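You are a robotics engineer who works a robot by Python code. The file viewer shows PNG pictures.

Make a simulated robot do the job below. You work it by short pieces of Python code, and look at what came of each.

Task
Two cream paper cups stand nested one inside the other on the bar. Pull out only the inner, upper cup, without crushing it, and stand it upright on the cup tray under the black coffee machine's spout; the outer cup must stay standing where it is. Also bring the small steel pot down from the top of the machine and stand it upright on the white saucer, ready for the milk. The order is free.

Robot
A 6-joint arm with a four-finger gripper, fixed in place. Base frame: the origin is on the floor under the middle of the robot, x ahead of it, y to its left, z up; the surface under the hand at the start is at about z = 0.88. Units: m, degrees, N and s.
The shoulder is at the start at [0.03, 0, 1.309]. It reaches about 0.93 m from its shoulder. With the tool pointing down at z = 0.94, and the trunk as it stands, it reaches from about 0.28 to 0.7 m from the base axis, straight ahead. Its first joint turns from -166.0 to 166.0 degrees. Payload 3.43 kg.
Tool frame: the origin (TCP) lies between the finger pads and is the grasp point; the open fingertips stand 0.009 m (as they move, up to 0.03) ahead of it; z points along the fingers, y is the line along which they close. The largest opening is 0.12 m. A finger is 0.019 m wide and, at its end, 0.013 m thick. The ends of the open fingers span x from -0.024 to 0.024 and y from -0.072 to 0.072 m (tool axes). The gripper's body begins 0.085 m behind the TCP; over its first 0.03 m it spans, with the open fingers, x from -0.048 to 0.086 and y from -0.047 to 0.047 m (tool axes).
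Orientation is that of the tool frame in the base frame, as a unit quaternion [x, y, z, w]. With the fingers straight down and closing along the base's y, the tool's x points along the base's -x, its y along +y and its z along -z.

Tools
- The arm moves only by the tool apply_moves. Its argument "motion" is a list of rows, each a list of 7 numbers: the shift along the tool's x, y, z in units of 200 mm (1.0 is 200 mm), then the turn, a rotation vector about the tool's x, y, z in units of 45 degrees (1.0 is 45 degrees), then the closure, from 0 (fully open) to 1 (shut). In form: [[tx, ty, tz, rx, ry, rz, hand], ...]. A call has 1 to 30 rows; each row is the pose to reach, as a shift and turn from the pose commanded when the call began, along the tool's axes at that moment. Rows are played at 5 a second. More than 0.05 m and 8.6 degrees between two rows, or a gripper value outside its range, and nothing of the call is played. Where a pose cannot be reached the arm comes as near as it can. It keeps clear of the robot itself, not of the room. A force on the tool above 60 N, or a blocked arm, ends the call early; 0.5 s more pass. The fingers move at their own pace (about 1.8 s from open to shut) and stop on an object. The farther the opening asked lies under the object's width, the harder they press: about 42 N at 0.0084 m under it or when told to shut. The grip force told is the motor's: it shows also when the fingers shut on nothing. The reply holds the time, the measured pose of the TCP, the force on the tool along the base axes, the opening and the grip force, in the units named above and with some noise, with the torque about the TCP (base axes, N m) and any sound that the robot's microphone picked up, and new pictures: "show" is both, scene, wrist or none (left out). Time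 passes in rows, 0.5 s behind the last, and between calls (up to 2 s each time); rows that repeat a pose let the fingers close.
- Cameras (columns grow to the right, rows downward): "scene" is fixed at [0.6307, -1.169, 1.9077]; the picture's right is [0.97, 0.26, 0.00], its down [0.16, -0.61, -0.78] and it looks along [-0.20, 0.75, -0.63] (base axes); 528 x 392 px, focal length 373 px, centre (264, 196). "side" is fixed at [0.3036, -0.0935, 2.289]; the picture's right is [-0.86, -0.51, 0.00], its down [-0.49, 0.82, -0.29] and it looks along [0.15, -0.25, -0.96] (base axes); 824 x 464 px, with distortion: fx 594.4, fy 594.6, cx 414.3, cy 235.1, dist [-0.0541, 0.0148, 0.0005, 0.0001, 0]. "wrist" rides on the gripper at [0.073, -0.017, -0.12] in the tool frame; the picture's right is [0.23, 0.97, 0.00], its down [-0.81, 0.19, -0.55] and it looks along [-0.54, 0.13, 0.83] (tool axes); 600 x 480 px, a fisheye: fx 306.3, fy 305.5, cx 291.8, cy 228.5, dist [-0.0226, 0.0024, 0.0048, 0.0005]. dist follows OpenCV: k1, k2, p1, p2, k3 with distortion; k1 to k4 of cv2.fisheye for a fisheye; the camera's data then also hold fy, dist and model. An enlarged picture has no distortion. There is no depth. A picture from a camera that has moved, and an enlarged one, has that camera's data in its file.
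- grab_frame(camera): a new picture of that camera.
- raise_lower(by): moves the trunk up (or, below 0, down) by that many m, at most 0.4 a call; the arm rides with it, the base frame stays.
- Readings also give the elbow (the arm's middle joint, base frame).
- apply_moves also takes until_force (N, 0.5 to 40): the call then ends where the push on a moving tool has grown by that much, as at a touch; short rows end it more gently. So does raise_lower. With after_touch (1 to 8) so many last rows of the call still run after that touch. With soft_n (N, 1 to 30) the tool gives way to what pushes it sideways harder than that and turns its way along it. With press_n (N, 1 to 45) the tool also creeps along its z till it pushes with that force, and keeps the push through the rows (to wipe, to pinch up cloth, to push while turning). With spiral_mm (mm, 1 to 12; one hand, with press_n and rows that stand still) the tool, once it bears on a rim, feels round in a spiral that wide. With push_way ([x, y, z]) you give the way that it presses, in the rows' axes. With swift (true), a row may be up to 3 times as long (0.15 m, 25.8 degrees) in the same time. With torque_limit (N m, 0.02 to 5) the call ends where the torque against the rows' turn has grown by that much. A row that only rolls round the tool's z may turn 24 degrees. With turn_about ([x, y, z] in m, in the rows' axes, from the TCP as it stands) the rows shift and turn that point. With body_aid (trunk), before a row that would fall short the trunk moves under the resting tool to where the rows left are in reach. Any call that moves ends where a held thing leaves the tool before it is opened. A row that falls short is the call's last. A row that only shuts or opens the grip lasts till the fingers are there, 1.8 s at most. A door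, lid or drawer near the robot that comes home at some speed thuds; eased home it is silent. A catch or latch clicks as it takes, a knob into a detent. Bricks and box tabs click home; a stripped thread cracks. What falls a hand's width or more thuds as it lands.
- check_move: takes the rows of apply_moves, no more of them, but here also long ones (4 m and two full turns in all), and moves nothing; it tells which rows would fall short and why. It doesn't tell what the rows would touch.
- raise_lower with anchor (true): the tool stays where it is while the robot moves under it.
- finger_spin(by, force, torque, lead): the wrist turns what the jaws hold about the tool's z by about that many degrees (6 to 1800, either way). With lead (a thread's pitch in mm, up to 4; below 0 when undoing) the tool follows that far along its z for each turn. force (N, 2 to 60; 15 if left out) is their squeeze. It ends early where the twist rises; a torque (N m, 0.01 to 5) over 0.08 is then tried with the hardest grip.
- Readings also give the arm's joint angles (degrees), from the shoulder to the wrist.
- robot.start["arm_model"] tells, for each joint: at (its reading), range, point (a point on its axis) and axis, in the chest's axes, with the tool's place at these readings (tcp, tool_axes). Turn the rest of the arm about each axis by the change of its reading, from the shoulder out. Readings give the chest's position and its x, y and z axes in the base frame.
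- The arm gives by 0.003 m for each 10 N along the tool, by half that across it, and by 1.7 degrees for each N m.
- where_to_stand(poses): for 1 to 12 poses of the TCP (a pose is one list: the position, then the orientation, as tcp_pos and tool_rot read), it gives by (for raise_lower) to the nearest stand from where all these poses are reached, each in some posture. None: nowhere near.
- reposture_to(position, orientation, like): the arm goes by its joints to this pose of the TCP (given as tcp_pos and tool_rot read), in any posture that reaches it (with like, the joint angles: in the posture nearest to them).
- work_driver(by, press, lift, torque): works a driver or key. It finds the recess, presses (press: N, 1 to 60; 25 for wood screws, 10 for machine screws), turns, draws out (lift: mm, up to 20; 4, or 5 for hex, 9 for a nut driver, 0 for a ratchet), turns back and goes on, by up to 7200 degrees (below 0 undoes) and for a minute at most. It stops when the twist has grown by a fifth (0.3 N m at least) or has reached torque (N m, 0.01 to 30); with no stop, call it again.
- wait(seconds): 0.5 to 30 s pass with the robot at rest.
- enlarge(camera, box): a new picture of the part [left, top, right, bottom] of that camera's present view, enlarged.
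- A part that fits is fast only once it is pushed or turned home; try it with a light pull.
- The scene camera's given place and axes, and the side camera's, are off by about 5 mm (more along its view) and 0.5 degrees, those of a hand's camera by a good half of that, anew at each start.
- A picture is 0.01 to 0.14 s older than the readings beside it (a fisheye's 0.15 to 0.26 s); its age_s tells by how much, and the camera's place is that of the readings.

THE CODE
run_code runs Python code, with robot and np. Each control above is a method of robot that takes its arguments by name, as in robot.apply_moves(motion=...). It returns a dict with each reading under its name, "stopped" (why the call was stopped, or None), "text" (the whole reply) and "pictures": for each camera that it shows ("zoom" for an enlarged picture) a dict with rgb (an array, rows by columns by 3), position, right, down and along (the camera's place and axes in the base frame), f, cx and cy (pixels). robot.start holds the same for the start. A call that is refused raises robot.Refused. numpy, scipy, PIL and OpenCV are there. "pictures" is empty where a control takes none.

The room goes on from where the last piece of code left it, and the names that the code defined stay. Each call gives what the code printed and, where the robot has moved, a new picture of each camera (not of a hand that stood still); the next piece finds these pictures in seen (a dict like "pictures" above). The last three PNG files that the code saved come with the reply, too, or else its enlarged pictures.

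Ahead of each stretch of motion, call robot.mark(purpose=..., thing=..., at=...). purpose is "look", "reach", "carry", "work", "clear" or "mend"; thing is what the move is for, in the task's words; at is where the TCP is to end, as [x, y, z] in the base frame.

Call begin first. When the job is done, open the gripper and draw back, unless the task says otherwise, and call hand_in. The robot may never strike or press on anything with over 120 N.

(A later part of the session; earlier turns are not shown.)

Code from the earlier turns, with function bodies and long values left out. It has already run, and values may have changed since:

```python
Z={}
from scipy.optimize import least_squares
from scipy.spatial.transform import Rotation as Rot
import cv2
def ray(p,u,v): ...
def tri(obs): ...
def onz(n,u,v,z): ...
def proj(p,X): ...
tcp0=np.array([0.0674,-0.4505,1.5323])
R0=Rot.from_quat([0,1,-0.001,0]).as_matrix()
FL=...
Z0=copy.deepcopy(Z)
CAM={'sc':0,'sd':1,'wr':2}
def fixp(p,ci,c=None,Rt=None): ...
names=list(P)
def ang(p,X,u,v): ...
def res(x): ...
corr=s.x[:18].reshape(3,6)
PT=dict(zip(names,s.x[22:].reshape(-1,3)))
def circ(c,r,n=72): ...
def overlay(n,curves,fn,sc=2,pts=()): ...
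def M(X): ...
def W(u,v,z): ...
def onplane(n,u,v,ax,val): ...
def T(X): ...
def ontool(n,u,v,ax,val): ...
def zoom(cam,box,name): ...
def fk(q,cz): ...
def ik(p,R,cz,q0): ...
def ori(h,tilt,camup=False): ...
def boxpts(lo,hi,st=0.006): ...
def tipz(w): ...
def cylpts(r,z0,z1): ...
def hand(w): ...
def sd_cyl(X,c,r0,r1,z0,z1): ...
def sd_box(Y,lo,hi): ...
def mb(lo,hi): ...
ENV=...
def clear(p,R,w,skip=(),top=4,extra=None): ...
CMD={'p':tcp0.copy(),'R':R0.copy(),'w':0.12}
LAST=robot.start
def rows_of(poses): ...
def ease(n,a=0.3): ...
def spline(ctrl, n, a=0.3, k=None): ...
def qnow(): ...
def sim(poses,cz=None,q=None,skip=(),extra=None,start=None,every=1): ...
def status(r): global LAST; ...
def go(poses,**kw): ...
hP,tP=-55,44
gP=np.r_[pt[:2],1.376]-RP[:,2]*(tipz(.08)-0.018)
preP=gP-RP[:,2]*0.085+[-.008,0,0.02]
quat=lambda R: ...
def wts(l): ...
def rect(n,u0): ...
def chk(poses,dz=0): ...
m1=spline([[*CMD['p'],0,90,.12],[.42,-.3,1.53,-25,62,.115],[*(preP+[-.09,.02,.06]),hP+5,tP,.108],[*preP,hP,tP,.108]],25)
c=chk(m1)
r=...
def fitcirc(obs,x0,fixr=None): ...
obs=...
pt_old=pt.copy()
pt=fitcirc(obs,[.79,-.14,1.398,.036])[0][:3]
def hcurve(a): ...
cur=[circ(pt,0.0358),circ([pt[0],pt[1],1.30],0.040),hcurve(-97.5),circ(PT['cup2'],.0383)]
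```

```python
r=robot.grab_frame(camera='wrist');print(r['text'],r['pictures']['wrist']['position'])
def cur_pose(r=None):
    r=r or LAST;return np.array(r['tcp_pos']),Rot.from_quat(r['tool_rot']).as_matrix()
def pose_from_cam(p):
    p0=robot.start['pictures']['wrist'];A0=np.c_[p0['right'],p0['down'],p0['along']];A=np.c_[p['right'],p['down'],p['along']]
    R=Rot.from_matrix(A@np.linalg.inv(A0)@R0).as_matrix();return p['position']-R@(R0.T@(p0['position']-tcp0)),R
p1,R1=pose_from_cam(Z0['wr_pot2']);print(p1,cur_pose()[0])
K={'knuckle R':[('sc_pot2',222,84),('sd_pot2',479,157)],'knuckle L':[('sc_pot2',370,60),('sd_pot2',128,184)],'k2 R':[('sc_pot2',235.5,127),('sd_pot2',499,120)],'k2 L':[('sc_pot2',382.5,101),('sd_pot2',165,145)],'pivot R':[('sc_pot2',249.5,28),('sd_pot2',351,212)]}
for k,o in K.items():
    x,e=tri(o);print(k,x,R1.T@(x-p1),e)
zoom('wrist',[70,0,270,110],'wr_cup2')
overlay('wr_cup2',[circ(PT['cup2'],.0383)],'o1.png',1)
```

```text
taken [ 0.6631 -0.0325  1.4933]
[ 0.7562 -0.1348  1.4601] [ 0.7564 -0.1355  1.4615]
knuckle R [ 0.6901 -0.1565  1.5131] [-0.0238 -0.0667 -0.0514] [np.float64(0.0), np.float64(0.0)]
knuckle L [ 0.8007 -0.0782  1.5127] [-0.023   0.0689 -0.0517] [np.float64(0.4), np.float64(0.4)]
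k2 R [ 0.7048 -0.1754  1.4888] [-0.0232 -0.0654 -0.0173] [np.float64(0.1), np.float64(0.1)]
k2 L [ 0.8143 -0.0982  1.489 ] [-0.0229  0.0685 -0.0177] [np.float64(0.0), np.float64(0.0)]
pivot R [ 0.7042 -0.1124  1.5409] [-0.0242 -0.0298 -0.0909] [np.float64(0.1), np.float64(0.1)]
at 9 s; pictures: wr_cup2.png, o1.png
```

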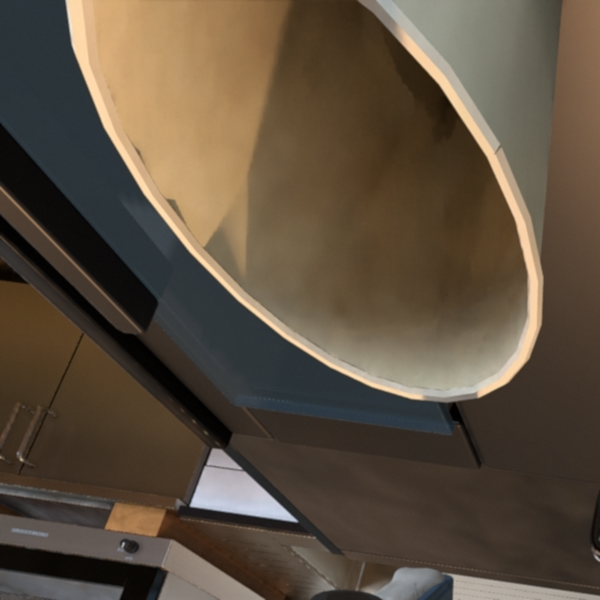

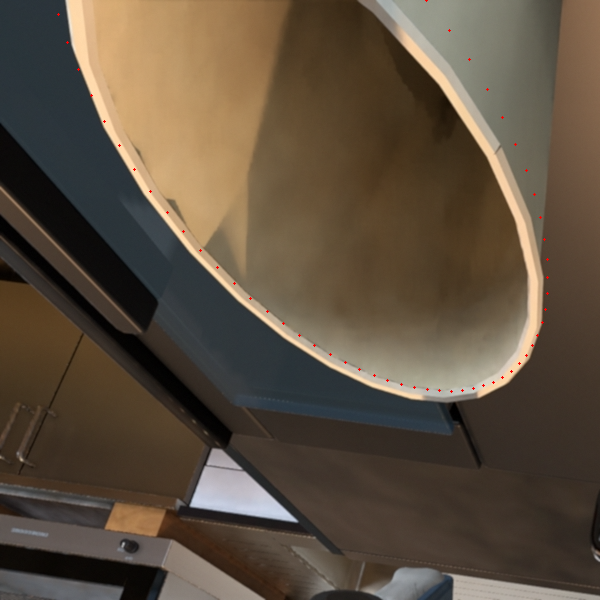

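```python
FL['sc_floor']=[a for a in FL['sc_floor'] if a!=(249,223)]
CIRC={'pot':({'sc_pot2':[(270,211),(363,224),(308,197),(325,240)],'sd_pot2':[(284,170),(315,130),(365,113),(410,128),(436,152)],'wr_pot2':obs['wr_pot2']},[.7855,-.128,1.399,.0358]),
'cup2':({'sc_pot2':[(112,217),(209,228),(150,199),(170,246)],'sd_pot2':[(514,310),(687,295),(610,222),(590,389)],'wr_cup2':[(73,45),(122,160),(238,303),(400,397),(480,398),(540,330),(530,222),(450,70)]},[.665,-.139,1.387,.0388])}
# hand features: (picture,u,v,side x,side y,kind,pose index)
HP=[(tcp0,R0,.12),(p1,R1,.1075)]
HF=[('sc_pot2',222,84,-1,-1,1,1),('sd_pot2',479,157,-1,-1,1,1),('sc_pot2',370,60,-1,1,1,1),('sd_pot2',128,184,-1,1,1,1),('sc_pot2',235.5,127,-1,-1,2,1),('sd_pot2',499,120,-1,-1,2,1),('sc_pot2',382.5,101,-1,1,2,1),('sd_pot2',165,145,-1,1,2,1),('sc_pot2',249.5,28,-1,-1,0,1),('sd_pot2',351,212,-1,-1,0,1),('sc_pot2',317,17.5,-1,1,0,1),
('wr_gripL',463,480,1,-1,0,0),('wr_gripL',238,227,1,-1,1,0),('wr_gripL',379,144,1,-1,2,0),
('sc_grip',273,267,-1,-1,1,0),('sc_grip',287,318,-1,-1,2,0),('sc_grip',295,192,-1,-1,0,0),('sd_grip',298,351,-1,1,1,0),('sd_grip',263,363,-1,1,2,0),('sd_grip',373,238,-1,1,0,0)]
def fish2pin(name,p):
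    q={k:v for k,v in p.items()};Z0[name]=q;Z[name]=fixp(q,2)
def und(u,v):
    p=robot.start['pictures']['wrist'];Kk=np.array([[p['f'],0,p['cx']],[0,p['fy'],p['cy']],[0,0,1]])
    a=cv2.fisheye.undistortPoints(np.array([[[u,v]]],float),Kk,np.array(p['dist']))[0,0];return p['cx']+p['f']*a[0],p['cy']+p['f']*a[1]
fish2pin('wr_full0',robot.start['pictures']['wrist'])
HF+=[('wr_full0',*und(446,360),1,1,0,0),('wr_full0',*und(501,285),1,1,1,0),('wr_full0',*und(462,233),1,1,2,0)]
def res2(x,parts=False):
    n0=22+3*len(names);r=list(res(x[:n0]));c=x[:18].reshape(3,6);h=x[n0:n0+6];C=x[n0+6:].reshape(-1,4)
    F={n:fixp(Z0[n],CAM[n[:2]],c[CAM[n[:2]]]) for n in Z0};r2=[];r3=[]
    for n,u,v,sx,sy,k,i in HF:
        p,R,w=HP[i];ky=w/2+h[3];kz=h[2]+np.sqrt(h[4]**2-(ky-h[1])**2)
        X=p+R@np.array([sx*h[0],sy*(h[1] if k==0 else ky),[h[2],kz,kz+h[5]][k]])
        o,d=ray(F[n],u,v);r2+=list(np.cross(X-o,d)/0.0007)
    for (ob,_),cc in zip(CIRC.values(),C):
        for n,l in ob.items():
            for u,v in l:
                o,d=ray(F[n],u,v);X=o+d*(cc[2]-o[2])/d[2];r3.append((np.hypot(*(X[:2]-cc[:2]))-cc[3])/0.001)
    return (np.array(r),np.array(r2),np.array(r3)) if parts else np.r_[r,r2,r3]
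xb=np.r_[corr.ravel(),-0.0256,-0.0904,0.3298,0,np.array([PT[k] for k in names]).ravel(),.027,.031,-.091,.0135,.054,.034,np.ravel([v[1] for v in CIRC.values()])]
sb=least_squares(res2,xb,loss='cauchy',f_scale=2,x_scale=1e-3,max_nfev=25)
n0=22+3*len(names);corr=sb.x[:18].reshape(3,6);print(corr[:,:3],np.degrees(corr[:,3:]),sb.x[n0:n0+6],sb.x[n0+6:].reshape(-1,4))
print([np.sqrt((a**2).mean()) for a in res2(sb.x,True)])
for n in Z0: Z[n]=fixp(Z0[n],CAM[n[:2]])
PT=dict(zip(names,sb.x[22:n0].reshape(-1,3)))
for k in names: print(k,PT[k])
```

```text
[[-0.0031 -0.0009  0.0021]
 [ 0.0028  0.0045  0.0003]
 [ 0.0008 -0.001  -0.0001]] [[-0.1099 -0.0026  0.4181]
 [ 0.3454  0.723   0.3748]
 [ 0.2182  0.0557  0.4625]] [ 0.0247  0.0311 -0.0883  0.0134  0.0534  0.0341] [[ 0.785  -0.1303  1.3985  0.0359]
 [ 0.6656 -0.1418  1.3857  0.0389]]
[np.float64(0.7066589143574579), np.float64(0.5145050393021423), np.float64(0.6579535559163664)]
cup top [ 0.2402 -0.651   0.9981]
saucer [ 0.0266 -0.6506  0.8861]
pot top [ 0.8005 -0.1916  1.3978]
trayFL [ 0.428  -0.3582  0.9783]
trayFR [ 0.5413 -0.4712  0.9785]
ON [ 0.4972 -0.285   1.2132]
ESP [ 0.5279 -0.3159  1.2133]
LONG [ 0.5584 -0.3463  1.2132]
MILK [ 0.5887 -0.3766  1.2132]
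cup2 [ 0.6656 -0.1416  1.386 ]
lid1 [ 0.5308 -0.2477  1.3036]
lid2 [ 0.6146 -0.1654  1.3038]
lid3 [ 0.7333 -0.2858  1.3039]
lid4 [ 0.6508 -0.3671  1.3039]
strip [ 0.4782 -0.2483  1.3079]
at 9 s; pictures: none, as the robot has not moved
```

```python
pt=sb.x[n0+6:n0+9].copy();ct=PT['cup top'].copy()
vv=PT['ON']-PT['MILK']+PT['trayFL']-PT['trayFR']+PT['lid1']-PT['lid4'];vv[2]=0;vv/=np.linalg.norm(vv)
uu=np.array([vv[1],-vv[0],0]);O=(PT['trayFL']+PT['trayFR'])/2;O[2]=0;MM=np.c_[uu,vv,[0,0,1]]
def tipz(w): return 0.009+np.sqrt(.0534**2-(w/2+.0134-.0311)**2)-np.sqrt(.0534**2-(.0734-.0311)**2)
print([(w,round(tipz(w),4)) for w in(.12,.108,.1,.09,.08,.076,.04)])
def disc(y,z,r=.0095):
    t=np.linspace(0,2*np.pi,16,endpoint=False);return np.concatenate([np.c_[np.full(16,x),y+r*np.cos(t),z+r*np.sin(t)] for x in np.linspace(-.0255,.0255,9)])
def hand(w):
    tz=tipz(w);kz=tz-0.065;ky=w/2+.0134
    f=[boxpts([-.024,w/2,kz],[.024,w/2+.014,tz],.004),disc(ky,kz),disc(ky,kz+.034)]
    for a in np.linspace(0,1,6): f.append(disc(.031+(ky-.031)*a,-.0885+(kz+.0885)*a))
    f=np.concatenate(f);f=np.r_[f,f*[1,-1,1]]
    return {'fing':f,'body':boxpts([-.032,-.047,-.15],[.032,.047,-.085]),'box':boxpts([-.05,-.02,-.132],[-.03,.016,-.088]),'cam':boxpts([.04,-.04,-.16],[.092,.005,-.112]),'wrist':np.r_[cylpts(.045,-.19,-.15),cylpts(.06,-.30,-.19)]}
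for h in(-52,-56,-60,-64):
    for t in(44,48,52):
        R=ori(h,t);p=np.r_[pt[:2],1.379]-R[:,2]*(tipz(.08)-0.018)
        q,e=ik(p,R,1.49,qnow())
        print(h,t,q.round(0),round(e,3),clear(p,R,.100,('pot',),3),clear(p,R,.08,('pot','cup2'),2))
```

```text
[(0.12, np.float64(0.009)), (0.108, np.float64(0.0156)), (0.1, np.float64(0.0189)), (0.09, np.float64(0.0223)), (0.08, np.float64(0.0249)), (0.076, np.float64(0.0258)), (0.04, np.float64(0.0298))]
-52 44 [ -1.  60.  51. -49.  50.  80.] 0.0 [(2.4, 'fing', 'cup2'), (13.5, 'fing', 'handle'), (37.0, 'body', 'cup2')] [(3.4, 'fing', 'handle'), (39.2, 'fing', 'mach')]
-52 48 [ -0.  61.  46. -42.  52.  73.] 0.0 [(4.5, 'fing', 'cup2'), (13.1, 'fing', 'handle'), (41.7, 'body', 'cup2')] [(3.2, 'fing', 'handle'), (39.6, 'fing', 'mach')]
-52 52 [  1.  63.  40. -35.  56.  66.] 0.0 [(4.4, 'fing', 'cup2'), (12.8, 'fing', 'handle'), (43.6, 'wrist', 'wall')] [(3.1, 'fing', 'handle'), (40.0, 'fing', 'mach')]
-56 44 [ -2.  62.  45. -48.  55.  81.] 0.0 [(2.4, 'fing', 'cup2'), (17.2, 'fing', 'handle'), (24.8, 'wrist', 'wall')] [(6.8, 'fing', 'handle'), (24.8, 'wrist', 'wall')]
-56 48 [ -1.  64.  40. -42.  58.  74.] 0.0 [(3.3, 'fing', 'cup2'), (16.8, 'fing', 'handle'), (27.6, 'wrist', 'wall')] [(6.7, 'fing', 'handle'), (27.6, 'wrist', 'wall')]
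-56 52 [ -0.  66.  33. -35.  62.  68.] 0.0 [(3.0, 'fing', 'cup2'), (16.5, 'fing', 'handle'), (30.7, 'wrist', 'wall')] [(6.6, 'fing', 'handle'), (30.7, 'wrist', 'wall')]
-60 44 [ -3.  66.  38. -47.  61.  81.] 0.0 [(3.3, 'fing', 'cup2'), (10.2, 'wrist', 'wall'), (20.8, 'fing', 'handle')] [(10.2, 'fing', 'handle'), (10.2, 'wrist', 'wall')]
-60 48 [ -2.  68.  32. -41.  64.  75.] 0.0 [(2.9, 'fing', 'cup2'), (14.1, 'wrist', 'wall'), (20.4, 'fing', 'handle')] [(10.0, 'fing', 'handle'), (14.1, 'wrist', 'wall')]
-60 52 [ -1.  72.  21. -35.  70.  68.] 0.0 [(2.7, 'fing', 'cup2'), (18.2, 'wrist', 'wall'), (20.2, 'fing', 'handle')] [(10.0, 'fing', 'handle'), (18.2, 'wrist', 'wall')]
-64 44 [ -3.  71.  27. -46.  68.  80.] 0.0 [(-3.8, 'wrist', 'wall'), (4.0, 'fing', 'cup2'), (24.2, 'fing', 'handle')] [(-3.8, 'wrist', 'wall'), (13.5, 'fing', 'handle')]
-64 48 [ -2.  77.  12. -39.  74.  72.] 0.003 [(1.1, 'wrist', 'wall'), (3.7, 'fing', 'cup2'), (23.9, 'fing', 'handle')] [(1.1, 'wrist', 'wall'), (13.4, 'fing', 'handle')]
-64 52 [ -1.  77.  12. -35.  75.  69.] 0.025 [(3.4, 'fing', 'cup2'), (6.2, 'wrist', 'wall'), (23.7, 'fing', 'handle')] [(6.2, 'wrist', 'wall'), (13.3, 'fing', 'handle')]
at 9 s; pictures: none, as the robot has not moved
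```

```python
ENV['pot']=lambda X:np.minimum(sd_cyl(X,pt,.0415,.036,1.335,1.399),sd_cyl(X,pt,.0415,.0415,1.3,1.335))
hP,tP2=-55,47;RP=ori(hP,tP2);gP=np.r_[pt[:2],1.383]-RP[:,2]*(tipz(.08)-0.018)
m2=spline([[*CMD['p'],-55,44,.108],[*(gP+[-.004,.006,.068]),hP,tP2,.093],[*(gP+[-.003,.004,.04]),hP,tP2,.093],[*gP,hP,tP2,.093]],11)
m2=[(p,R,w) for (p,R,_),w in zip(m2,[.103,.098]+[.093]*9)]
q=sim(m2);print(chk(m2));print(gP,clear(gP,RP,.093,top=5))
```

```text
0 [ 0.756 -0.134  1.459] 0.001 0.1 [ -1.  51.  54. -46.  55.  77.] 0.0 [(30.3, 'fing', 'pot'), (40.6, 'fing', 'cup2')]
1 [ 0.76  -0.131  1.458] 0.005 0.5 [ -1.  53.  52. -45.  56.  76.] 0.0 [(27.9, 'fing', 'pot'), (39.0, 'fing', 'cup2')]
2 [ 0.767 -0.128  1.454] 0.009 0.8 [ -1.  55.  47. -43.  58.  74.] 0.0 [(23.0, 'fing', 'pot'), (36.4, 'fing', 'cup2')]
3 [ 0.773 -0.125  1.446] 0.010 0.7 [ -1.  57.  44. -42.  59.  72.] 0.0 [(16.5, 'fing', 'pot'), (32.2, 'fing', 'cup2')]
4 [ 0.776 -0.124  1.437] 0.011 0.4 [ -1.  59.  42. -42.  59.  72.] 0.0 [(10.8, 'fing', 'pot'), (27.7, 'fing', 'cup2')]
5 [ 0.779 -0.124  1.426] 0.011 0.2 [ -1.  60.  42. -42.  59.  72.] 0.0 [(9.6, 'fing', 'pot'), (23.2, 'fing', 'cup2')]
6 [ 0.78  -0.124  1.415] 0.011 0.1 [ -1.  61.  42. -42.  58.  73.] 0.0 [(9.4, 'fing', 'pot'), (14.7, 'fing', 'cup2')]
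7 [ 0.781 -0.125  1.405] 0.011 0.0 [ -1.  61.  42. -42.  57.  74.] 0.0 [(7.7, 'fing', 'cup2'), (8.7, 'fing', 'pot')]
8 [ 0.782 -0.126  1.395] 0.010 0.0 [ -1.  62.  43. -43.  56.  75.] 0.0 [(5.7, 'fing', 'cup2'), (7.9, 'fing', 'pot')]
9 [ 0.782 -0.126  1.389] 0.006 0.0 [ -1.  62.  43. -43.  56.  75.] 0.0 [(6.9, 'fing', 'cup2'), (7.4, 'fing', 'pot')]
10 [ 0.782 -0.126  1.388] 0.001 0.0 [ -1.  62.  43. -43.  56.  75.] 0.0 [(7.2, 'fing', 'cup2'), (7.3, 'fing', 'pot')]
every row is in reach
[ 0.7823 -0.1264  1.3881] [(7.2, 'fing', 'cup2'), (7.3, 'fing', 'pot'), (12.4, 'fing', 'handle'), (30.4, 'wrist', 'wall'), (46.1, 'fing', 'mach')]
at 9 s; pictures: scene, wrist, side
```

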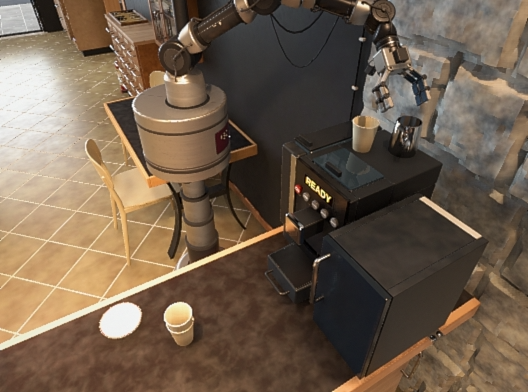

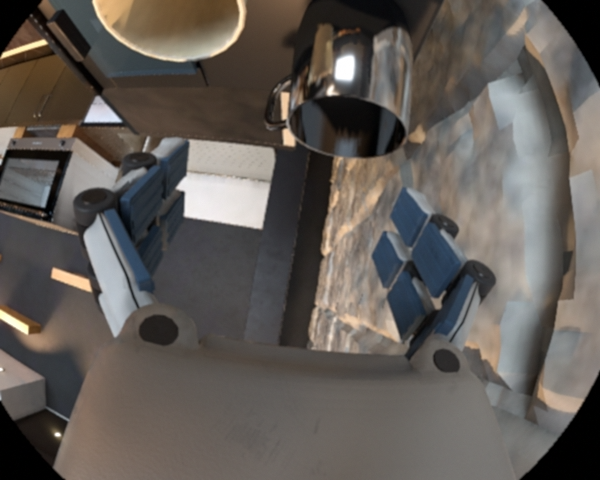

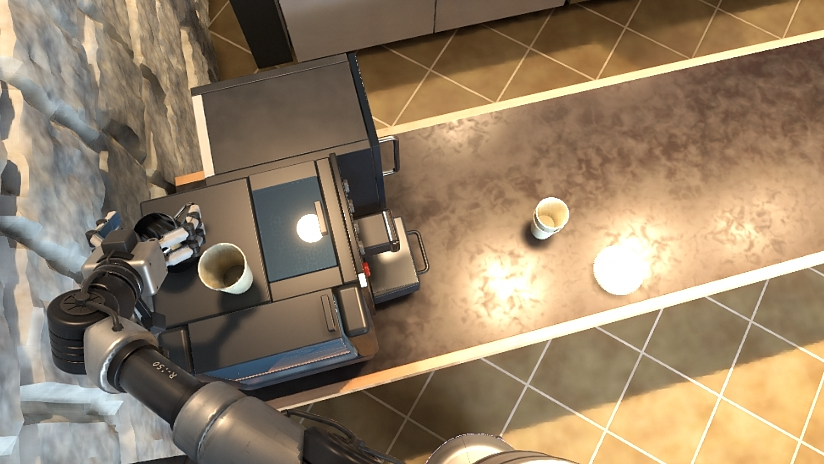

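```python
robot.mark(purpose='reach',thing='small steel pot',at=[float(a) for a in gP])
r=go(m2)
zoom('scene',[340,70,450,175],'sc_pot3')
zoom('side',[90,180,270,310],'sd_pot3')
zoom('wrist',[120,0,500,330],'wr_pot3')
cur=[circ(pt,0.0358),circ([pt[0],pt[1],1.30],0.040),hcurve(-97.5),circ(PT['cup2'],.0388)]
for n in ['sc_pot3','sd_pot3','wr_pot3']: overlay(n,cur,'o_'+n+'.png',1.5)
```

```text
t: 11.1
tcp_pos: [0.7834, -0.1284, 1.3906]
tool_rot: [0.431, 0.826, -0.167, 0.324]
force: [-0.7, 0.1, -0.5]
torque: [-0.03, -0.01, 0.0]
width: 0.0931
gripper_force: 0.0
joint angles: [-0.9, 62.8, 0.0, 41.7, -42.4, 56.4, 74.2]
elbow: [0.3583, 0.0017, 1.6218]
joints allow a turn about the tool's z of: [90.0, -240.0]
trunk travel left (down, up): [-0.4, 0.04]
chest position: [-0.0001, 0.0001, 1.4899]
chest axes: [[1.0, 0.0, -0.0001], [0.0, 1.0, 0.0], [0.0001, 0.0, 1.0]]
err mm [ 1.108  -1.9871  2.5329] deg [ 0.3298 -0.0071 -0.0337]
at 11 s; pictures: scene, wrist, side, o_sc_pot3.png, o_sd_pot3.png, o_wr_pot3.png
```

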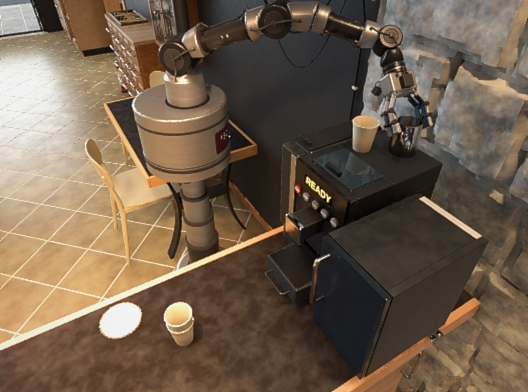

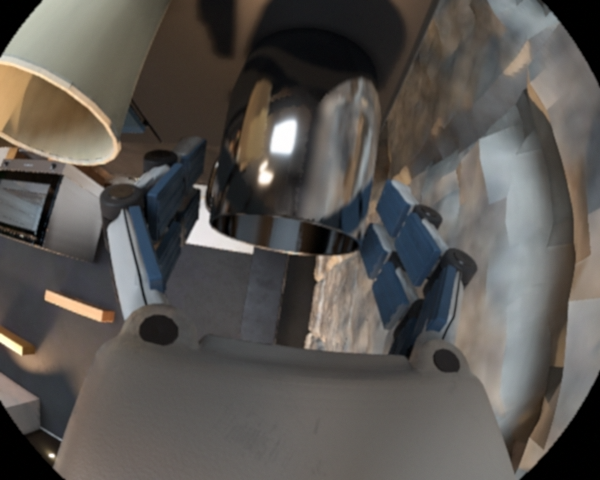

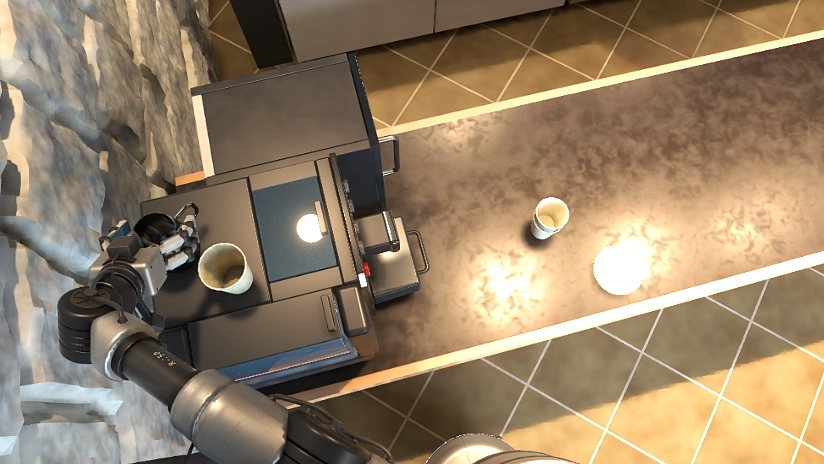

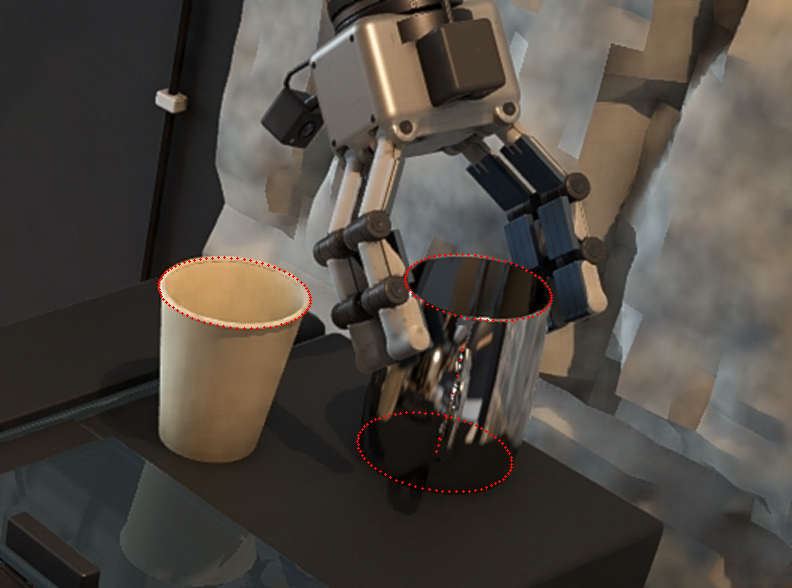

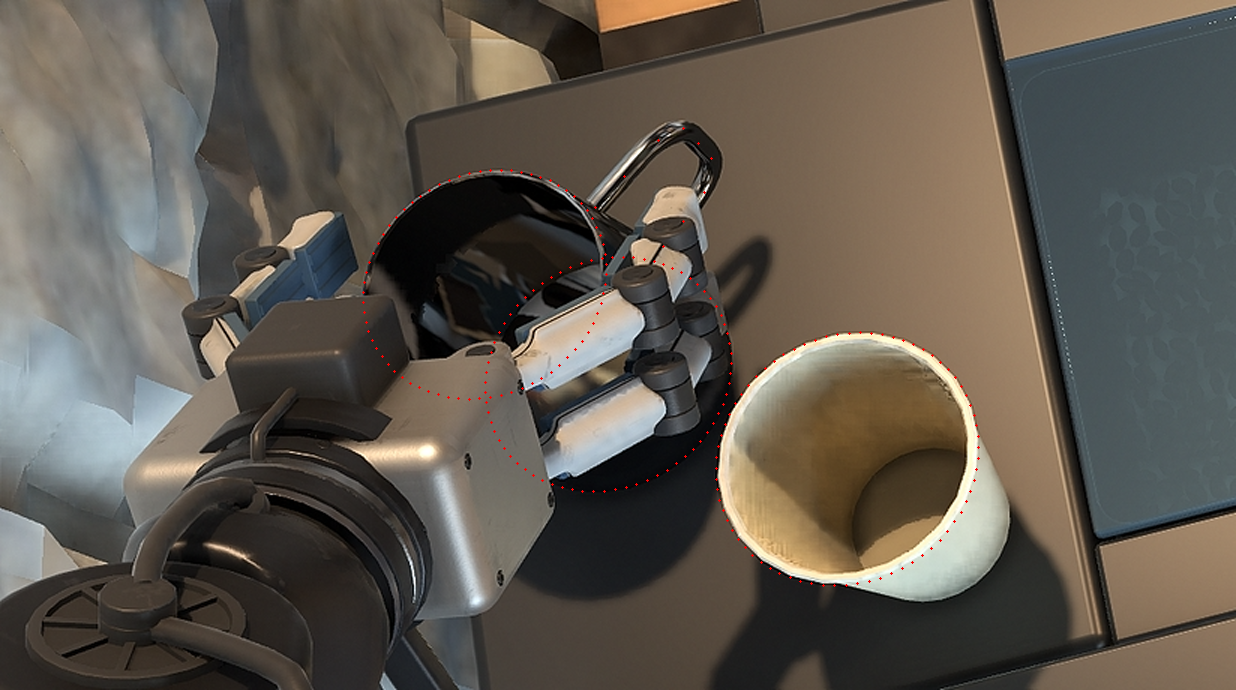

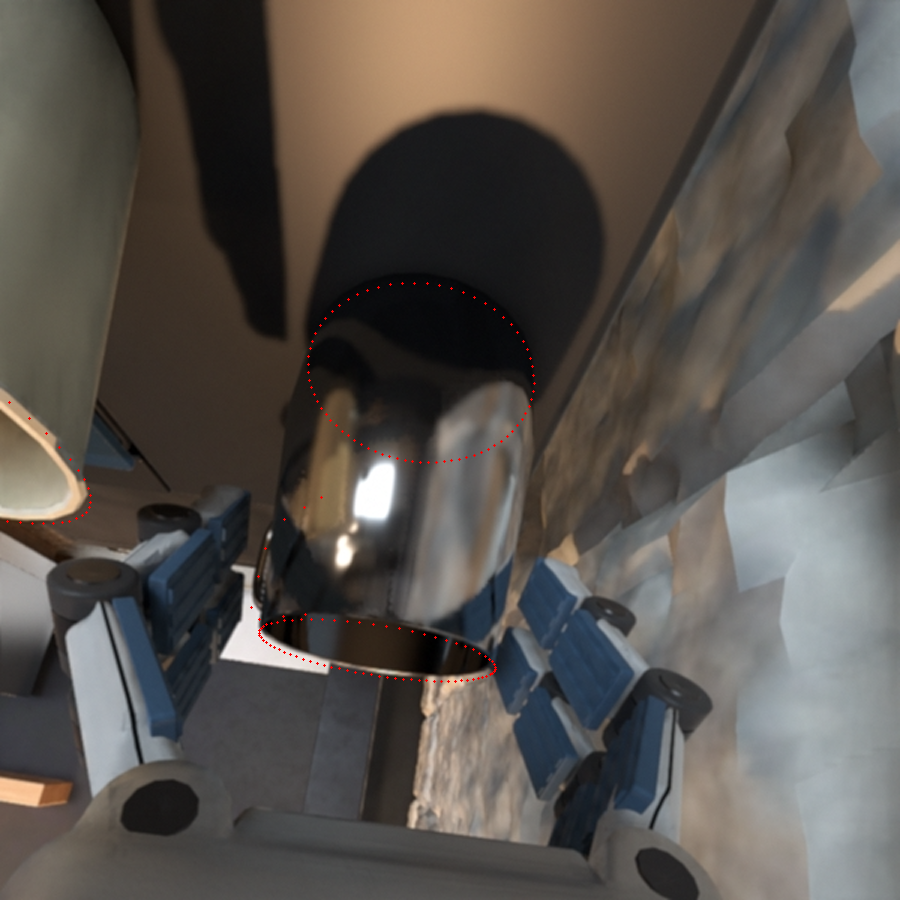

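```python
r=go([(gP,RP,.072)]*2)
```

```text
t: 12.2
tcp_pos: [0.7833, -0.1286, 1.3906]
tool_rot: [0.43, 0.827, -0.166, 0.323]
force: [0.7, -0.5, -0.1]
mean force: [0.04, 0.01, -0.17]
torque: [-0.01, 0.03, 0.04]
width: 0.0754
gripper_force: 15.6
joint angles: [-0.9, 62.9, 0.0, 41.6, -42.4, 56.4, 74.1]
elbow: [0.3645, 0.0059, 1.618]
joints allow a turn about the tool's z of: [90.0, -240.0]
trunk travel left (down, up): [-0.4, 0.04]
chest position: [-0.0003, 0.0001, 1.4899]
chest axes: [[1.0, 0.0, 0.0], [0.0, 1.0, 0.0], [0.0, 0.0, 1.0]]
err mm [ 1.008  -2.1871  2.5329] deg [0.4557 0.0949 0.1279]
at 12 s; pictures: scene, wrist, side
```

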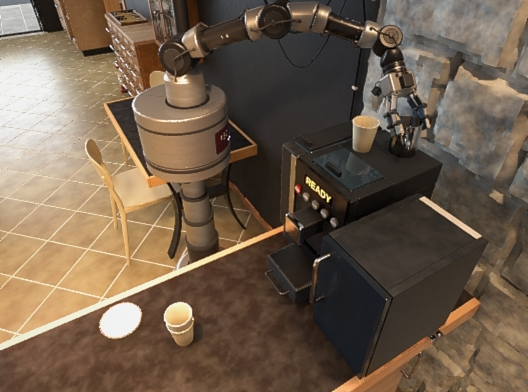

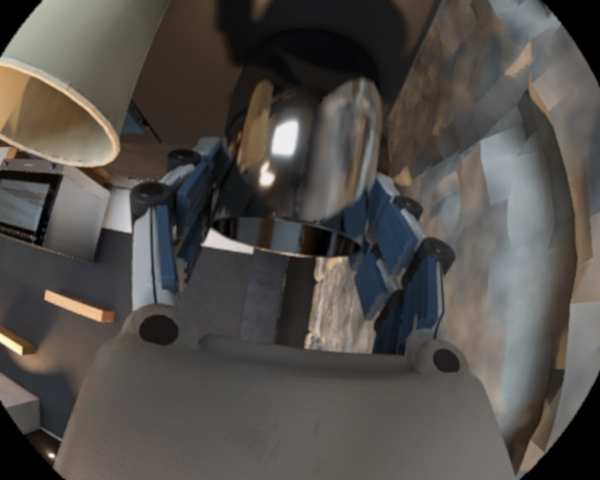

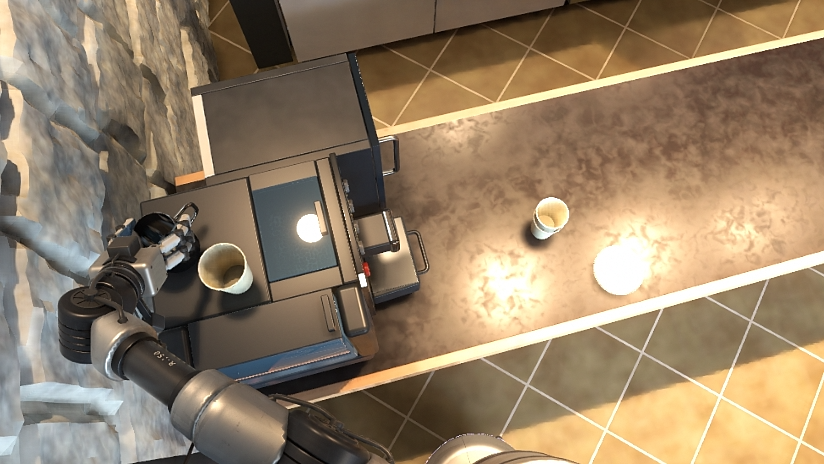

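```python
zoom('wrist',[120,0,500,330],'wr_pot4')
pg,Rg=cur_pose()
potpts=np.concatenate([circ([pt[0],pt[1],z],rr,36) for z,rr in[(1.299,.04),(1.32,.042),(1.35,.04),(1.375,.038),(1.399,.036)]]+[hcurve(-97.5),circ([pt[0],pt[1],1.299],.02,12)])
potT=(potpts-pg)@Rg;potbase=Rg.T@(np.r_[pt[:2],1.299]-pg);print(potbase)
sau=fitcirc({'sc_sau':[(113,235),(389,160),(290,80),(215,315),(165,131),(330,266)],'sd_sau':[(247,235),(558,258),(390,95),(415,398),(290,132),(515,357)],'wr_sau':[(186,300),(456,340),(298,161),(343,480)]},[.027,-.65,.886,.06]);print(sau);sau=sau[0]
top=np.array([.745,-.155,1.505])
m3=spline([[*gP,hP,tP2,.068],[*(gP+[0,0,.04]),hP,tP2,.068],[*(gP+[-.005,-.005,.1]),-48,tP2,.068],[*top,-42,tP2,.068]],10)
q=sim(m3,skip=('pot','handle'),extra=potT)
RS=ori(-90,tP2);plS=np.r_[sau[:2],sau[2]]-RS@potbase;print(plS)
m4=spline([[*top,-42,tP2,.068],[.58,-.28,1.52,-42,tP2,.068],[.36,-.5,1.45,-58,tP2,.068],[plS[0]+.05,plS[1]+.01,1.33,-86,tP2,.068],[*(plS+[0,0,.235]),-90,tP2,.068]],28,a=.22)
q=sim(m4,q=q,skip=('pot','handle'),extra=potT,start=m3[-1],every=2)
print(chk(m3+m4[1::2]))
```

```text
[0.0602 0.0001 0.0691]
(array([ 0.0294, -0.6489,  0.8898,  0.0619]), array([-0.6, -0.6, -0.1, -0.8, -0.1,  0.9,  0.1, -0.1, -0. , -0.5,  0.4,  1.1, -0.1, -0.3,  0.4,  0.2]))
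0 [ 0.782 -0.126  1.391] 0.003 0.0 [ -1.  62.  43. -43.  56.  75.] 0.0 [(-10.9, 'held', 'mach'), (14.8, 'fing', 'cup2')]
1 [ 0.782 -0.127  1.403] 0.012 0.3 [ -1.  61.  42. -42.  57.  74.] 0.0 [(1.1, 'held', 'mach'), (18.5, 'fing', 'cup2')]
2 [ 0.781 -0.128  1.421] 0.019 0.9 [ -1.  60.  43. -41.  57.  71.] 0.0 [(19.6, 'held', 'mach'), (25.6, 'fing', 'cup2')]
3 [ 0.779 -0.13   1.44 ] 0.019 1.5 [ -0.  57.  44. -40.  57.  69.] 0.0 [(37.5, 'held', 'cup2'), (38.4, 'held', 'mach')]
4 [ 0.775 -0.132  1.458] 0.018 1.8 [  0.  55.  46. -40.  55.  66.] 0.0 [(31.4, 'held', 'cup2'), (50.0, 'fing', 'cup2')]
5 [ 0.77  -0.137  1.474] 0.018 2.1 [  1.  51.  50. -39.  54.  64.] 0.0 [(28.9, 'held', 'cup2'), (60.6, 'fing', 'cup2')]
6 [ 0.763 -0.142  1.488] 0.017 2.3 [  2.  48.  53. -38.  51.  61.] 0.0 [(22.0, 'held', 'cup2'), (71.4, 'fing', 'cup2')]
7 [ 0.754 -0.149  1.499] 0.015 2.3 [  3.  45.  58. -36.  48.  58.] 0.0 [(22.0, 'held', 'cup2'), (80.1, 'fing', 'cup2')]
8 [ 0.747 -0.154  1.504] 0.010 1.4 [  4.  43.  61. -36.  46.  57.] 0.0 [(24.1, 'held', 'cup2'), (84.5, 'fing', 'cup2')]
9 [ 0.745 -0.155  1.505] 0.002 0.3 [  4.  42.  62. -36.  46.  56.] 0.0 [(24.7, 'held', 'cup2'), (85.3, 'fing', 'cup2')]
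[ 0.0293 -0.6458  0.9813]
0 [ 0.743 -0.156  1.505] 0.002 0.0 [  4.  42.  62. -36.  46.  56.] 0.0 [(24.6, 'held', 'cup2'), (85.4, 'fing', 'cup2')]
2 [ 0.719 -0.175  1.507] 0.020 0.1 [  6.  37.  70. -37.  42.  57.] 0.0 [(26.1, 'held', 'cup2'), (86.5, 'fing', 'cup2')]
4 [ 0.666 -0.217  1.509] 0.038 0.4 [ 11.  29.  83. -38.  35.  57.] 0.0 [(27.6, 'held', 'cup2'), (84.4, 'fing', 'cup2')]
6 [ 0.599 -0.272  1.505] 0.044 1.0 [ 19.  22.  95. -39.  28.  55.] 0.0 [(73.0, 'held', 'cup2'), (88.4, 'held', 'knob1')]
8 [ 0.533 -0.328  1.495] 0.043 1.6 [ 28.  17. 104. -39.  21.  51.] 0.0 [(80.9, 'held', 'knob1'), (93.4, 'held', 'mach')]
10 [ 0.469 -0.382  1.48 ] 0.043 2.1 [ 37.  15. 110. -39.  16.  48.] 0.0 [(91.8, 'held', 'mach'), (121.1, 'held', 'knob1')]
12 [ 0.405 -0.434  1.46 ] 0.042 2.5 [ 46.  16. 114. -40.  10.  47.] 0.0 [(142.6, 'held', 'mach'), (167.1, 'fing', 'mach')]
14 [ 0.341 -0.482  1.436] 0.042 2.8 [ 55.  18. 116. -49.   5.  53.] 0.0 [(212.8, 'held', 'mach'), (213.8, 'held', 'spout')]
16 [ 0.275 -0.525  1.41 ] 0.041 3.0 [ 64.  21. 116. -98.   2. 101.] 0.0 [(257.4, 'held', 'spout'), (279.0, 'fing', 'mach')]
18 [ 0.209 -0.565  1.38 ] 0.041 3.1 [  72.   26.  115. -167.    4.  168.] 0.0 [(290.5, 'held', 'cups'), (313.8, 'held', 'spout')]
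20 [ 0.144 -0.599  1.342] 0.041 3.0 [  79.   32.  112. -178.    8.  178.] 0.0 [(254.3, 'held', 'cups'), (310.2, 'fing', 'cups')]
22 [ 0.084 -0.627  1.294] 0.041 2.7 [  85.   41.  108. -180.   12.  180.] 0.0 [(218.3, 'held', 'cups'), (269.3, 'fing', 'cups')]
24 [ 0.044 -0.642  1.244] 0.029 1.5 [  89.   48.  104. -180.   15.  180.] 0.0 [(192.8, 'held', 'cups'), (235.9, 'fing', 'cups')]
26 [ 0.03  -0.646  1.218] 0.010 0.4 [  90.   52.  102. -180.   17.  180.] 0.0 [(182.2, 'held', 'cups'), (220.3, 'fing', 'cups')]
27 [ 0.029 -0.646  1.216] 0.002 0.1 [  90.   52.  102. -180.   18.  180.] 0.0 [(181.5, 'held', 'cups'), (219.1, 'fing', 'cups')]
would fall short: row 21, 22, 23, 24 (row 21: joint 4 at its end (1 is at the shoulder); short by 0.072 m and 5.0 degrees; another posture of the arm reaches the last pose; with body_aid the robot looks for a place from which the rows are in reach)
at 12 s; pictures: scene, wrist, side, wr_pot4.png
```

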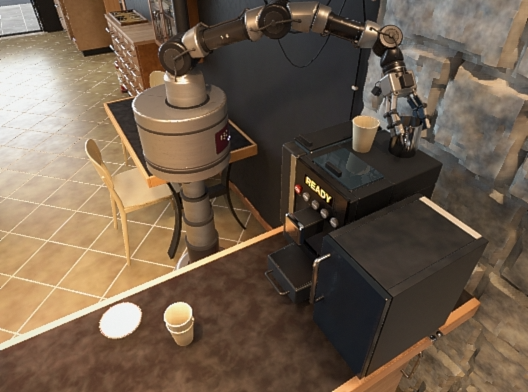

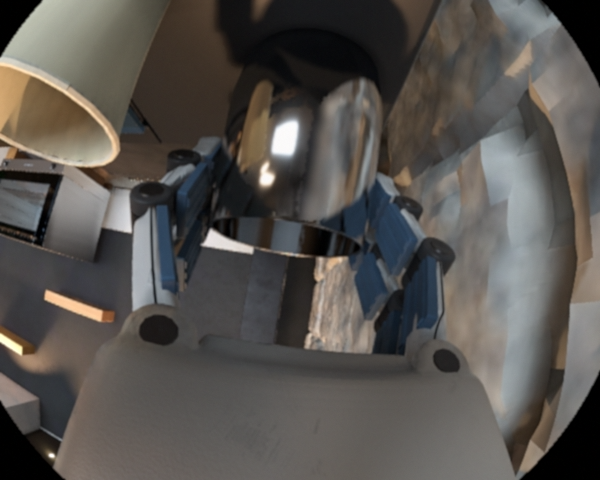

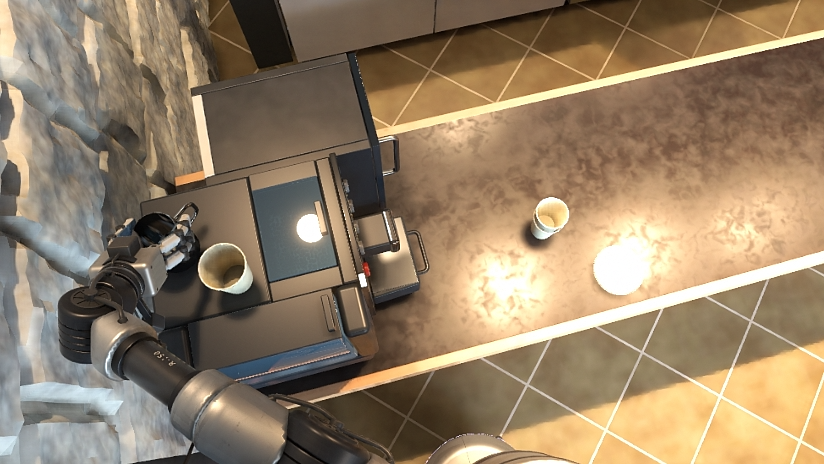

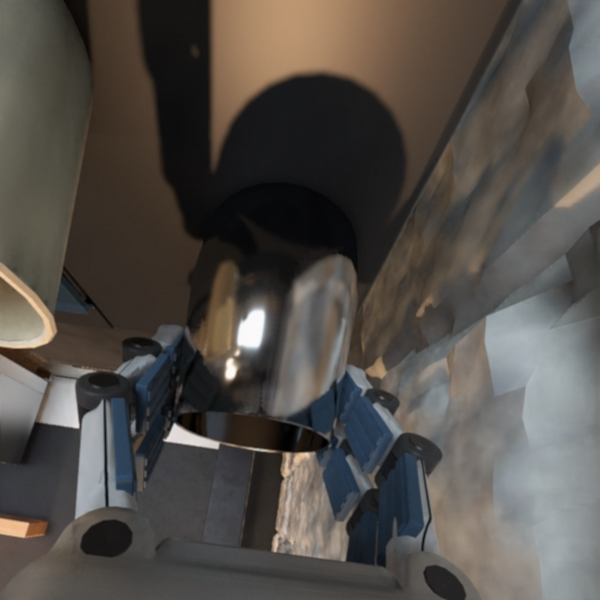

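```python
print(fk(qnow(),1.4899)[0],pg)
CMD['p']=np.array([.7833,-.1282,1.390]);CMD['R']=Rot.from_rotvec(np.radians([.2,.03,.1])).as_matrix()@RP
gP=CMD['p'].copy()
rad=lambda p:np.degrees(np.arctan2(p[1],p[0]-.03))
top=np.array([.755,-.165,1.51])
m3=spline([[*gP,hP,tP2,.068],[*(gP+[0,0,.04]),hP,tP2,.068],[*(gP+[-.003,-.005,.1]),-48,tP2,.068],[*top,-38,tP2,.068]],10)
q=sim(m3,skip=('pot','handle'),extra=potT,every=3)
def carry(dh=0,n=29):
    m=spline([[*top,-38,tP2,.068],[.63,-.36,1.52,-42,tP2,.068],[.40,-.58,1.48,-58,tP2,.068],[plS[0]+.04,plS[1]-.025,1.42,-86,tP2,.068],[*(plS+[0,0,.235]),-90,tP2,.068]],n,a=.2)
    out=[]
    for p,R,w in m:
        s=np.clip((rad(p)-rad(top))/(-58-rad(top)),0,1);off=(-38-rad(top))*(1-s)**2
        out.append((p,ori(rad(p)+off+dh*s,tP2),w))
    return out
m4=carry()
q=sim(m4,q=q,skip=('pot','handle'),extra=potT,start=m3[-1])
for dh in(-1,-.5,-.2,0,.2,.5,1):
    m=carry(dh);print(dh,chk(m3[1::2]+m[1:8:2]+m[8:]))
```

```text
[ 0.784  -0.1279  1.3901] [ 0.7833 -0.1286  1.3906]
0 [ 0.783 -0.128  1.393] 0.003 0.2 [ -1.  62.  42. -43.  56.  74.] 0.0 [(-8.6, 'held', 'mach'), (16.5, 'fing', 'cup2')]
3 [ 0.78  -0.132  1.446] 0.020 1.9 [ -0.  57.  43. -40.  57.  67.] 0.0 [(38.1, 'held', 'cup2'), (44.4, 'held', 'mach')]
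6 [ 0.767 -0.149  1.494] 0.016 3.0 [  3.  48.  53. -35.  50.  56.] 0.0 [(29.4, 'held', 'cup2'), (81.5, 'fing', 'cup2')]
9 [ 0.755 -0.165  1.51 ] 0.002 0.5 [  6.  43.  59. -31.  44.  48.] 0.0 [(33.7, 'held', 'cup2'), (97.1, 'fing', 'cup2')]
0 [ 0.754 -0.167  1.51 ] 0.002 0.0 [  6.  43.  60. -31.  44.  48.] 0.0 [(33.5, 'held', 'cup2'), (97.3, 'fing', 'cup2')]
1 [ 0.748 -0.176  1.511] 0.011 0.1 [  7.  41.  62. -31.  43.  48.] 0.0 [(32.7, 'held', 'cup2'), (98.5, 'fing', 'cup2')]
2 [ 0.735 -0.195  1.511] 0.022 0.1 [  9.  39.  65. -31.  40.  46.] 0.0 [(33.0, 'held', 'cup2'), (102.9, 'fing', 'cup2')]
3 [ 0.717 -0.222  1.512] 0.033 0.0 [ 12.  37.  70. -29.  37.  43.] 0.0 [(37.0, 'held', 'cup2'), (101.5, 'fing', 'cup2')]
4 [ 0.694 -0.255  1.513] 0.040 0.2 [ 16.  34.  74. -27.  34.  40.] 0.0 [(51.4, 'held', 'cup2'), (104.5, 'fing', 'cup2')]
5 [ 0.667 -0.29   1.512] 0.044 0.4 [ 20.  32.  78. -25.  31.  35.] 0.0 [(78.5, 'held', 'cup2'), (95.8, 'held', 'knob1')]
6 [ 0.64  -0.325  1.511] 0.044 0.8 [ 24.  30.  82. -22.  28.  30.] 0.0 [(94.4, 'held', 'knob1'), (109.4, 'held', 'mach')]
7 [ 0.611 -0.358  1.509] 0.044 1.1 [ 29.  28.  85. -18.  26.  25.] 0.0 [(92.6, 'held', 'knob1'), (107.6, 'held', 'mach')]
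8 [ 0.581 -0.39   1.507] 0.044 1.4 [ 33.  27.  87. -14.  24.  20.] 0.0 [(95.4, 'held', 'knob1'), (104.8, 'held', 'mach')]
9 [ 0.55  -0.42   1.503] 0.044 1.8 [ 37.  26.  89. -11.  22.  15.] 0.0 [(103.0, 'held', 'mach'), (114.1, 'held', 'knob1')]
10 [ 0.517 -0.449  1.499] 0.044 2.1 [42. 25. 91. -8. 21. 10.] 0.0 [(114.8, 'held', 'mach'), (143.0, 'held', 'knob1')]
11 [ 0.484 -0.476  1.494] 0.043 2.5 [46. 25. 93. -5. 19.  6.] 0.0 [(139.0, 'held', 'mach'), (170.8, 'held', 'fridge')]
12 [ 0.45  -0.501  1.488] 0.043 2.8 [50. 25. 94. -2. 18.  3.] 0.0 [(170.0, 'held', 'mach'), (183.2, 'held', 'fridge')]
13 [ 0.414 -0.525  1.482] 0.043 3.2 [54. 24. 96. -1. 17.  1.] 0.0 [(203.6, 'held', 'fridge'), (204.5, 'held', 'mach')]
14 [ 0.378 -0.546  1.476] 0.043 3.5 [58. 24. 97. -0. 15.  0.] 0.0 [(230.2, 'held', 'fridge'), (235.7, 'held', 'frh')]
15 [ 0.341 -0.566  1.469] 0.042 3.7 [61. 25. 98.  0. 14. -0.] 0.0 [(259.3, 'held', 'frh'), (260.9, 'held', 'fridge')]
16 [ 0.303 -0.584  1.461] 0.042 3.7 [65. 25. 99.  0. 13. -0.] 0.0 [(287.0, 'held', 'frh'), (294.4, 'held', 'fridge')]
17 [ 0.266 -0.6    1.452] 0.042 3.7 [ 69.  26. 100.   0.  12.  -0.] 0.0 [(317.2, 'held', 'frh'), (329.0, 'held', 'spout')]
18 [ 0.228 -0.615  1.441] 0.042 3.6 [ 72.  27. 100.   0.  10.  -0.] 0.0 [(348.5, 'held', 'frh'), (351.1, 'held', 'cups')]
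19 [ 0.191 -0.627  1.426] 0.042 3.5 [ 76.  28. 100.   0.   8.  -0.] 0.0 [(336.1, 'held', 'cups'), (380.2, 'held', 'frh')]
20 [ 0.154 -0.638  1.407] 0.042 3.3 [ 79.  30. 101.   0.   6.  -0.] 0.0 [(317.1, 'held', 'cups'), (372.5, 'fing', 'cups')]
21 [ 0.121 -0.646  1.382] 0.042 3.0 [ 82.  33. 101.   0.   2.  -0.] 0.0 [(295.1, 'held', 'cups'), (349.5, 'fing', 'cups')]
22 [ 0.091 -0.651  1.352] 0.043 2.7 [ 85.  36. 102.  -1.  -1.   1.] 0.0 [(271.2, 'held', 'cups'), (323.6, 'fing', 'cups')]
23 [ 0.066 -0.653  1.317] 0.043 2.2 [ 87.  40. 102.  -0.  -6.   0.] 0.0 [(245.7, 'held', 'cups'), (295.3, 'fing', 'cups')]
24 [ 0.048 -0.652  1.281] 0.040 1.5 [ 88.  44. 103.  -0. -10.   0.] 0.0 [(221.3, 'held', 'cups'), (267.5, 'fing', 'cups')]
25 [ 0.038 -0.65   1.251] 0.032 0.9 [ 89.  48. 103.  -0. -14.   0.] 0.0 [(201.8, 'held', 'cups'), (244.5, 'fing', 'cups')]
26 [ 0.032 -0.647  1.23 ] 0.022 0.5 [ 90.  51. 102.  -0. -16.   0.] 0.0 [(189.0, 'held', 'cups'), (228.8, 'fing', 'cups')]
27 [ 0.03  -0.646  1.219] 0.011 0.2 [ 90.  52. 102.  -0. -17.   0.] 0.0 [(182.8, 'held', 'cups'), (220.9, 'fing', 'cups')]
28 [ 0.029 -0.646  1.216] 0.002 0.0 [ 90.  52. 102.  -0. -18.   0.] 0.0 [(181.5, 'held', 'cups'), (219.1, 'fing', 'cups')]
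-1 would fall short: row 24, 25, 26, 27, 28, 29, 30 (row 24: the arm can't take that pose from this posture; short by 0.017 m and 1.0 degrees; another posture of the arm reaches the last pose; with body_aid the robot looks for a place from which the rows are in reach)
-0.5 would fall short: row 24, 25, 26, 27 (row 24: the arm can't take that pose from this posture; short by 0.016 m and 1.0 degrees; another posture of the arm reaches the last pose; with body_aid the robot looks for a place from which the rows are in reach)
-0.2 every row is in reach
0 every row is in reach
0.2 every row is in reach
0.5 every row is in reach
1 would fall short: row 24, 25, 26, 27, 28, 29, 30 (row 24: the arm can't take that pose from this posture; short by 0.018 m and 1.0 degrees; another posture of the arm reaches the last pose; with body_aid the robot looks for a place from which the rows are in reach)
at 12 s; pictures: scene, wrist, side
```

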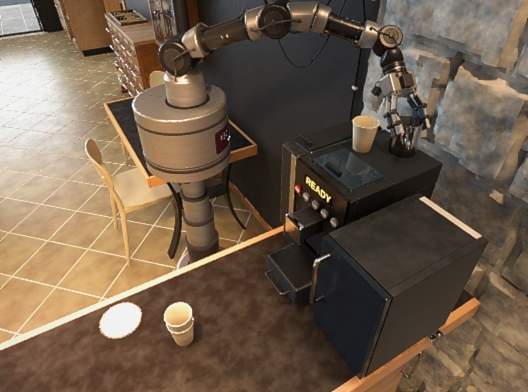

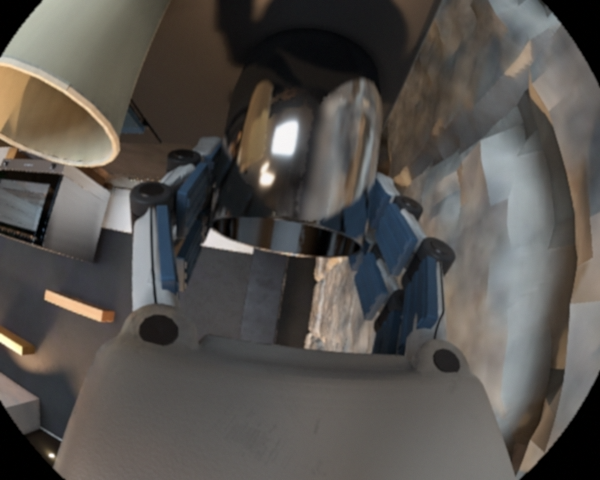

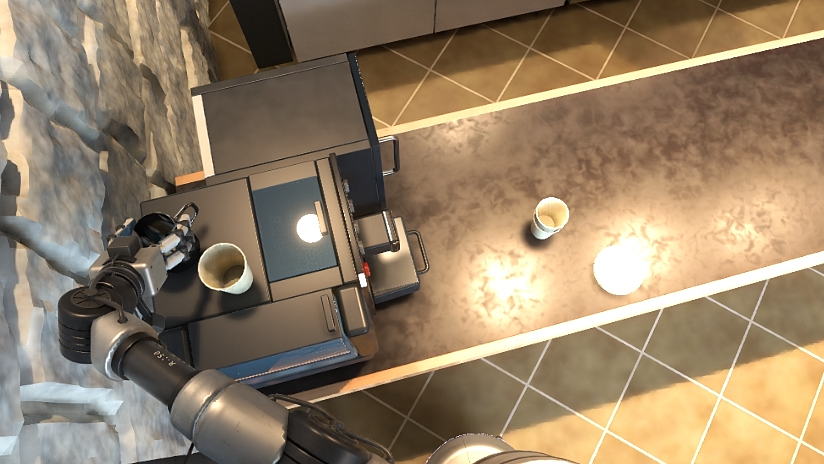

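```python
robot.mark(purpose='carry',thing='small steel pot',at=[float(a) for a in plS])
r=go([(gP,CMD['R'],.068)]+m3)
zoom('scene',[330,40,450,175],'sc_pot5');zoom('wrist',[120,0,500,330],'wr_pot5')
p,R=cur_pose()
for n in ['sc_pot5','wr_pot5']: overlay(n,[potT[:36]@R.T+p,potT[144:189]@R.T+p,circ(PT['cup2'],.0388)],'o_'+n+'.png',1.5)
```

```text
t: 15.2
tcp_pos: [0.7536, -0.1642, 1.5082]
tool_rot: [0.303, 0.879, -0.121, 0.349]
force: [-0.1, 0.0, -1.6]
torque: [0.02, 0.02, 0.01]
width: 0.0754
gripper_force: 32.7
joint angles: [5.7, 42.5, 0.0, 60.4, -32.2, 43.4, 49.3]
elbow: [0.2943, -0.0271, 1.7253]
joints allow a turn about the tool's z of: [120.0, -220.0]
trunk travel left (down, up): [-0.4, 0.04]
chest position: [-0.0004, 0.0001, 1.4899]
chest axes: [[1.0, 0.0, 0.0], [0.0, 1.0, 0.0], [0.0, 0.0, 1.0]]
err mm [-1.4  0.8 -1.8] deg [-0.2613 -0.2203 -0.0668]
at 15 s; pictures: scene, wrist, side, wr_pot5.png, o_sc_pot5.png, o_wr_pot5.png
```

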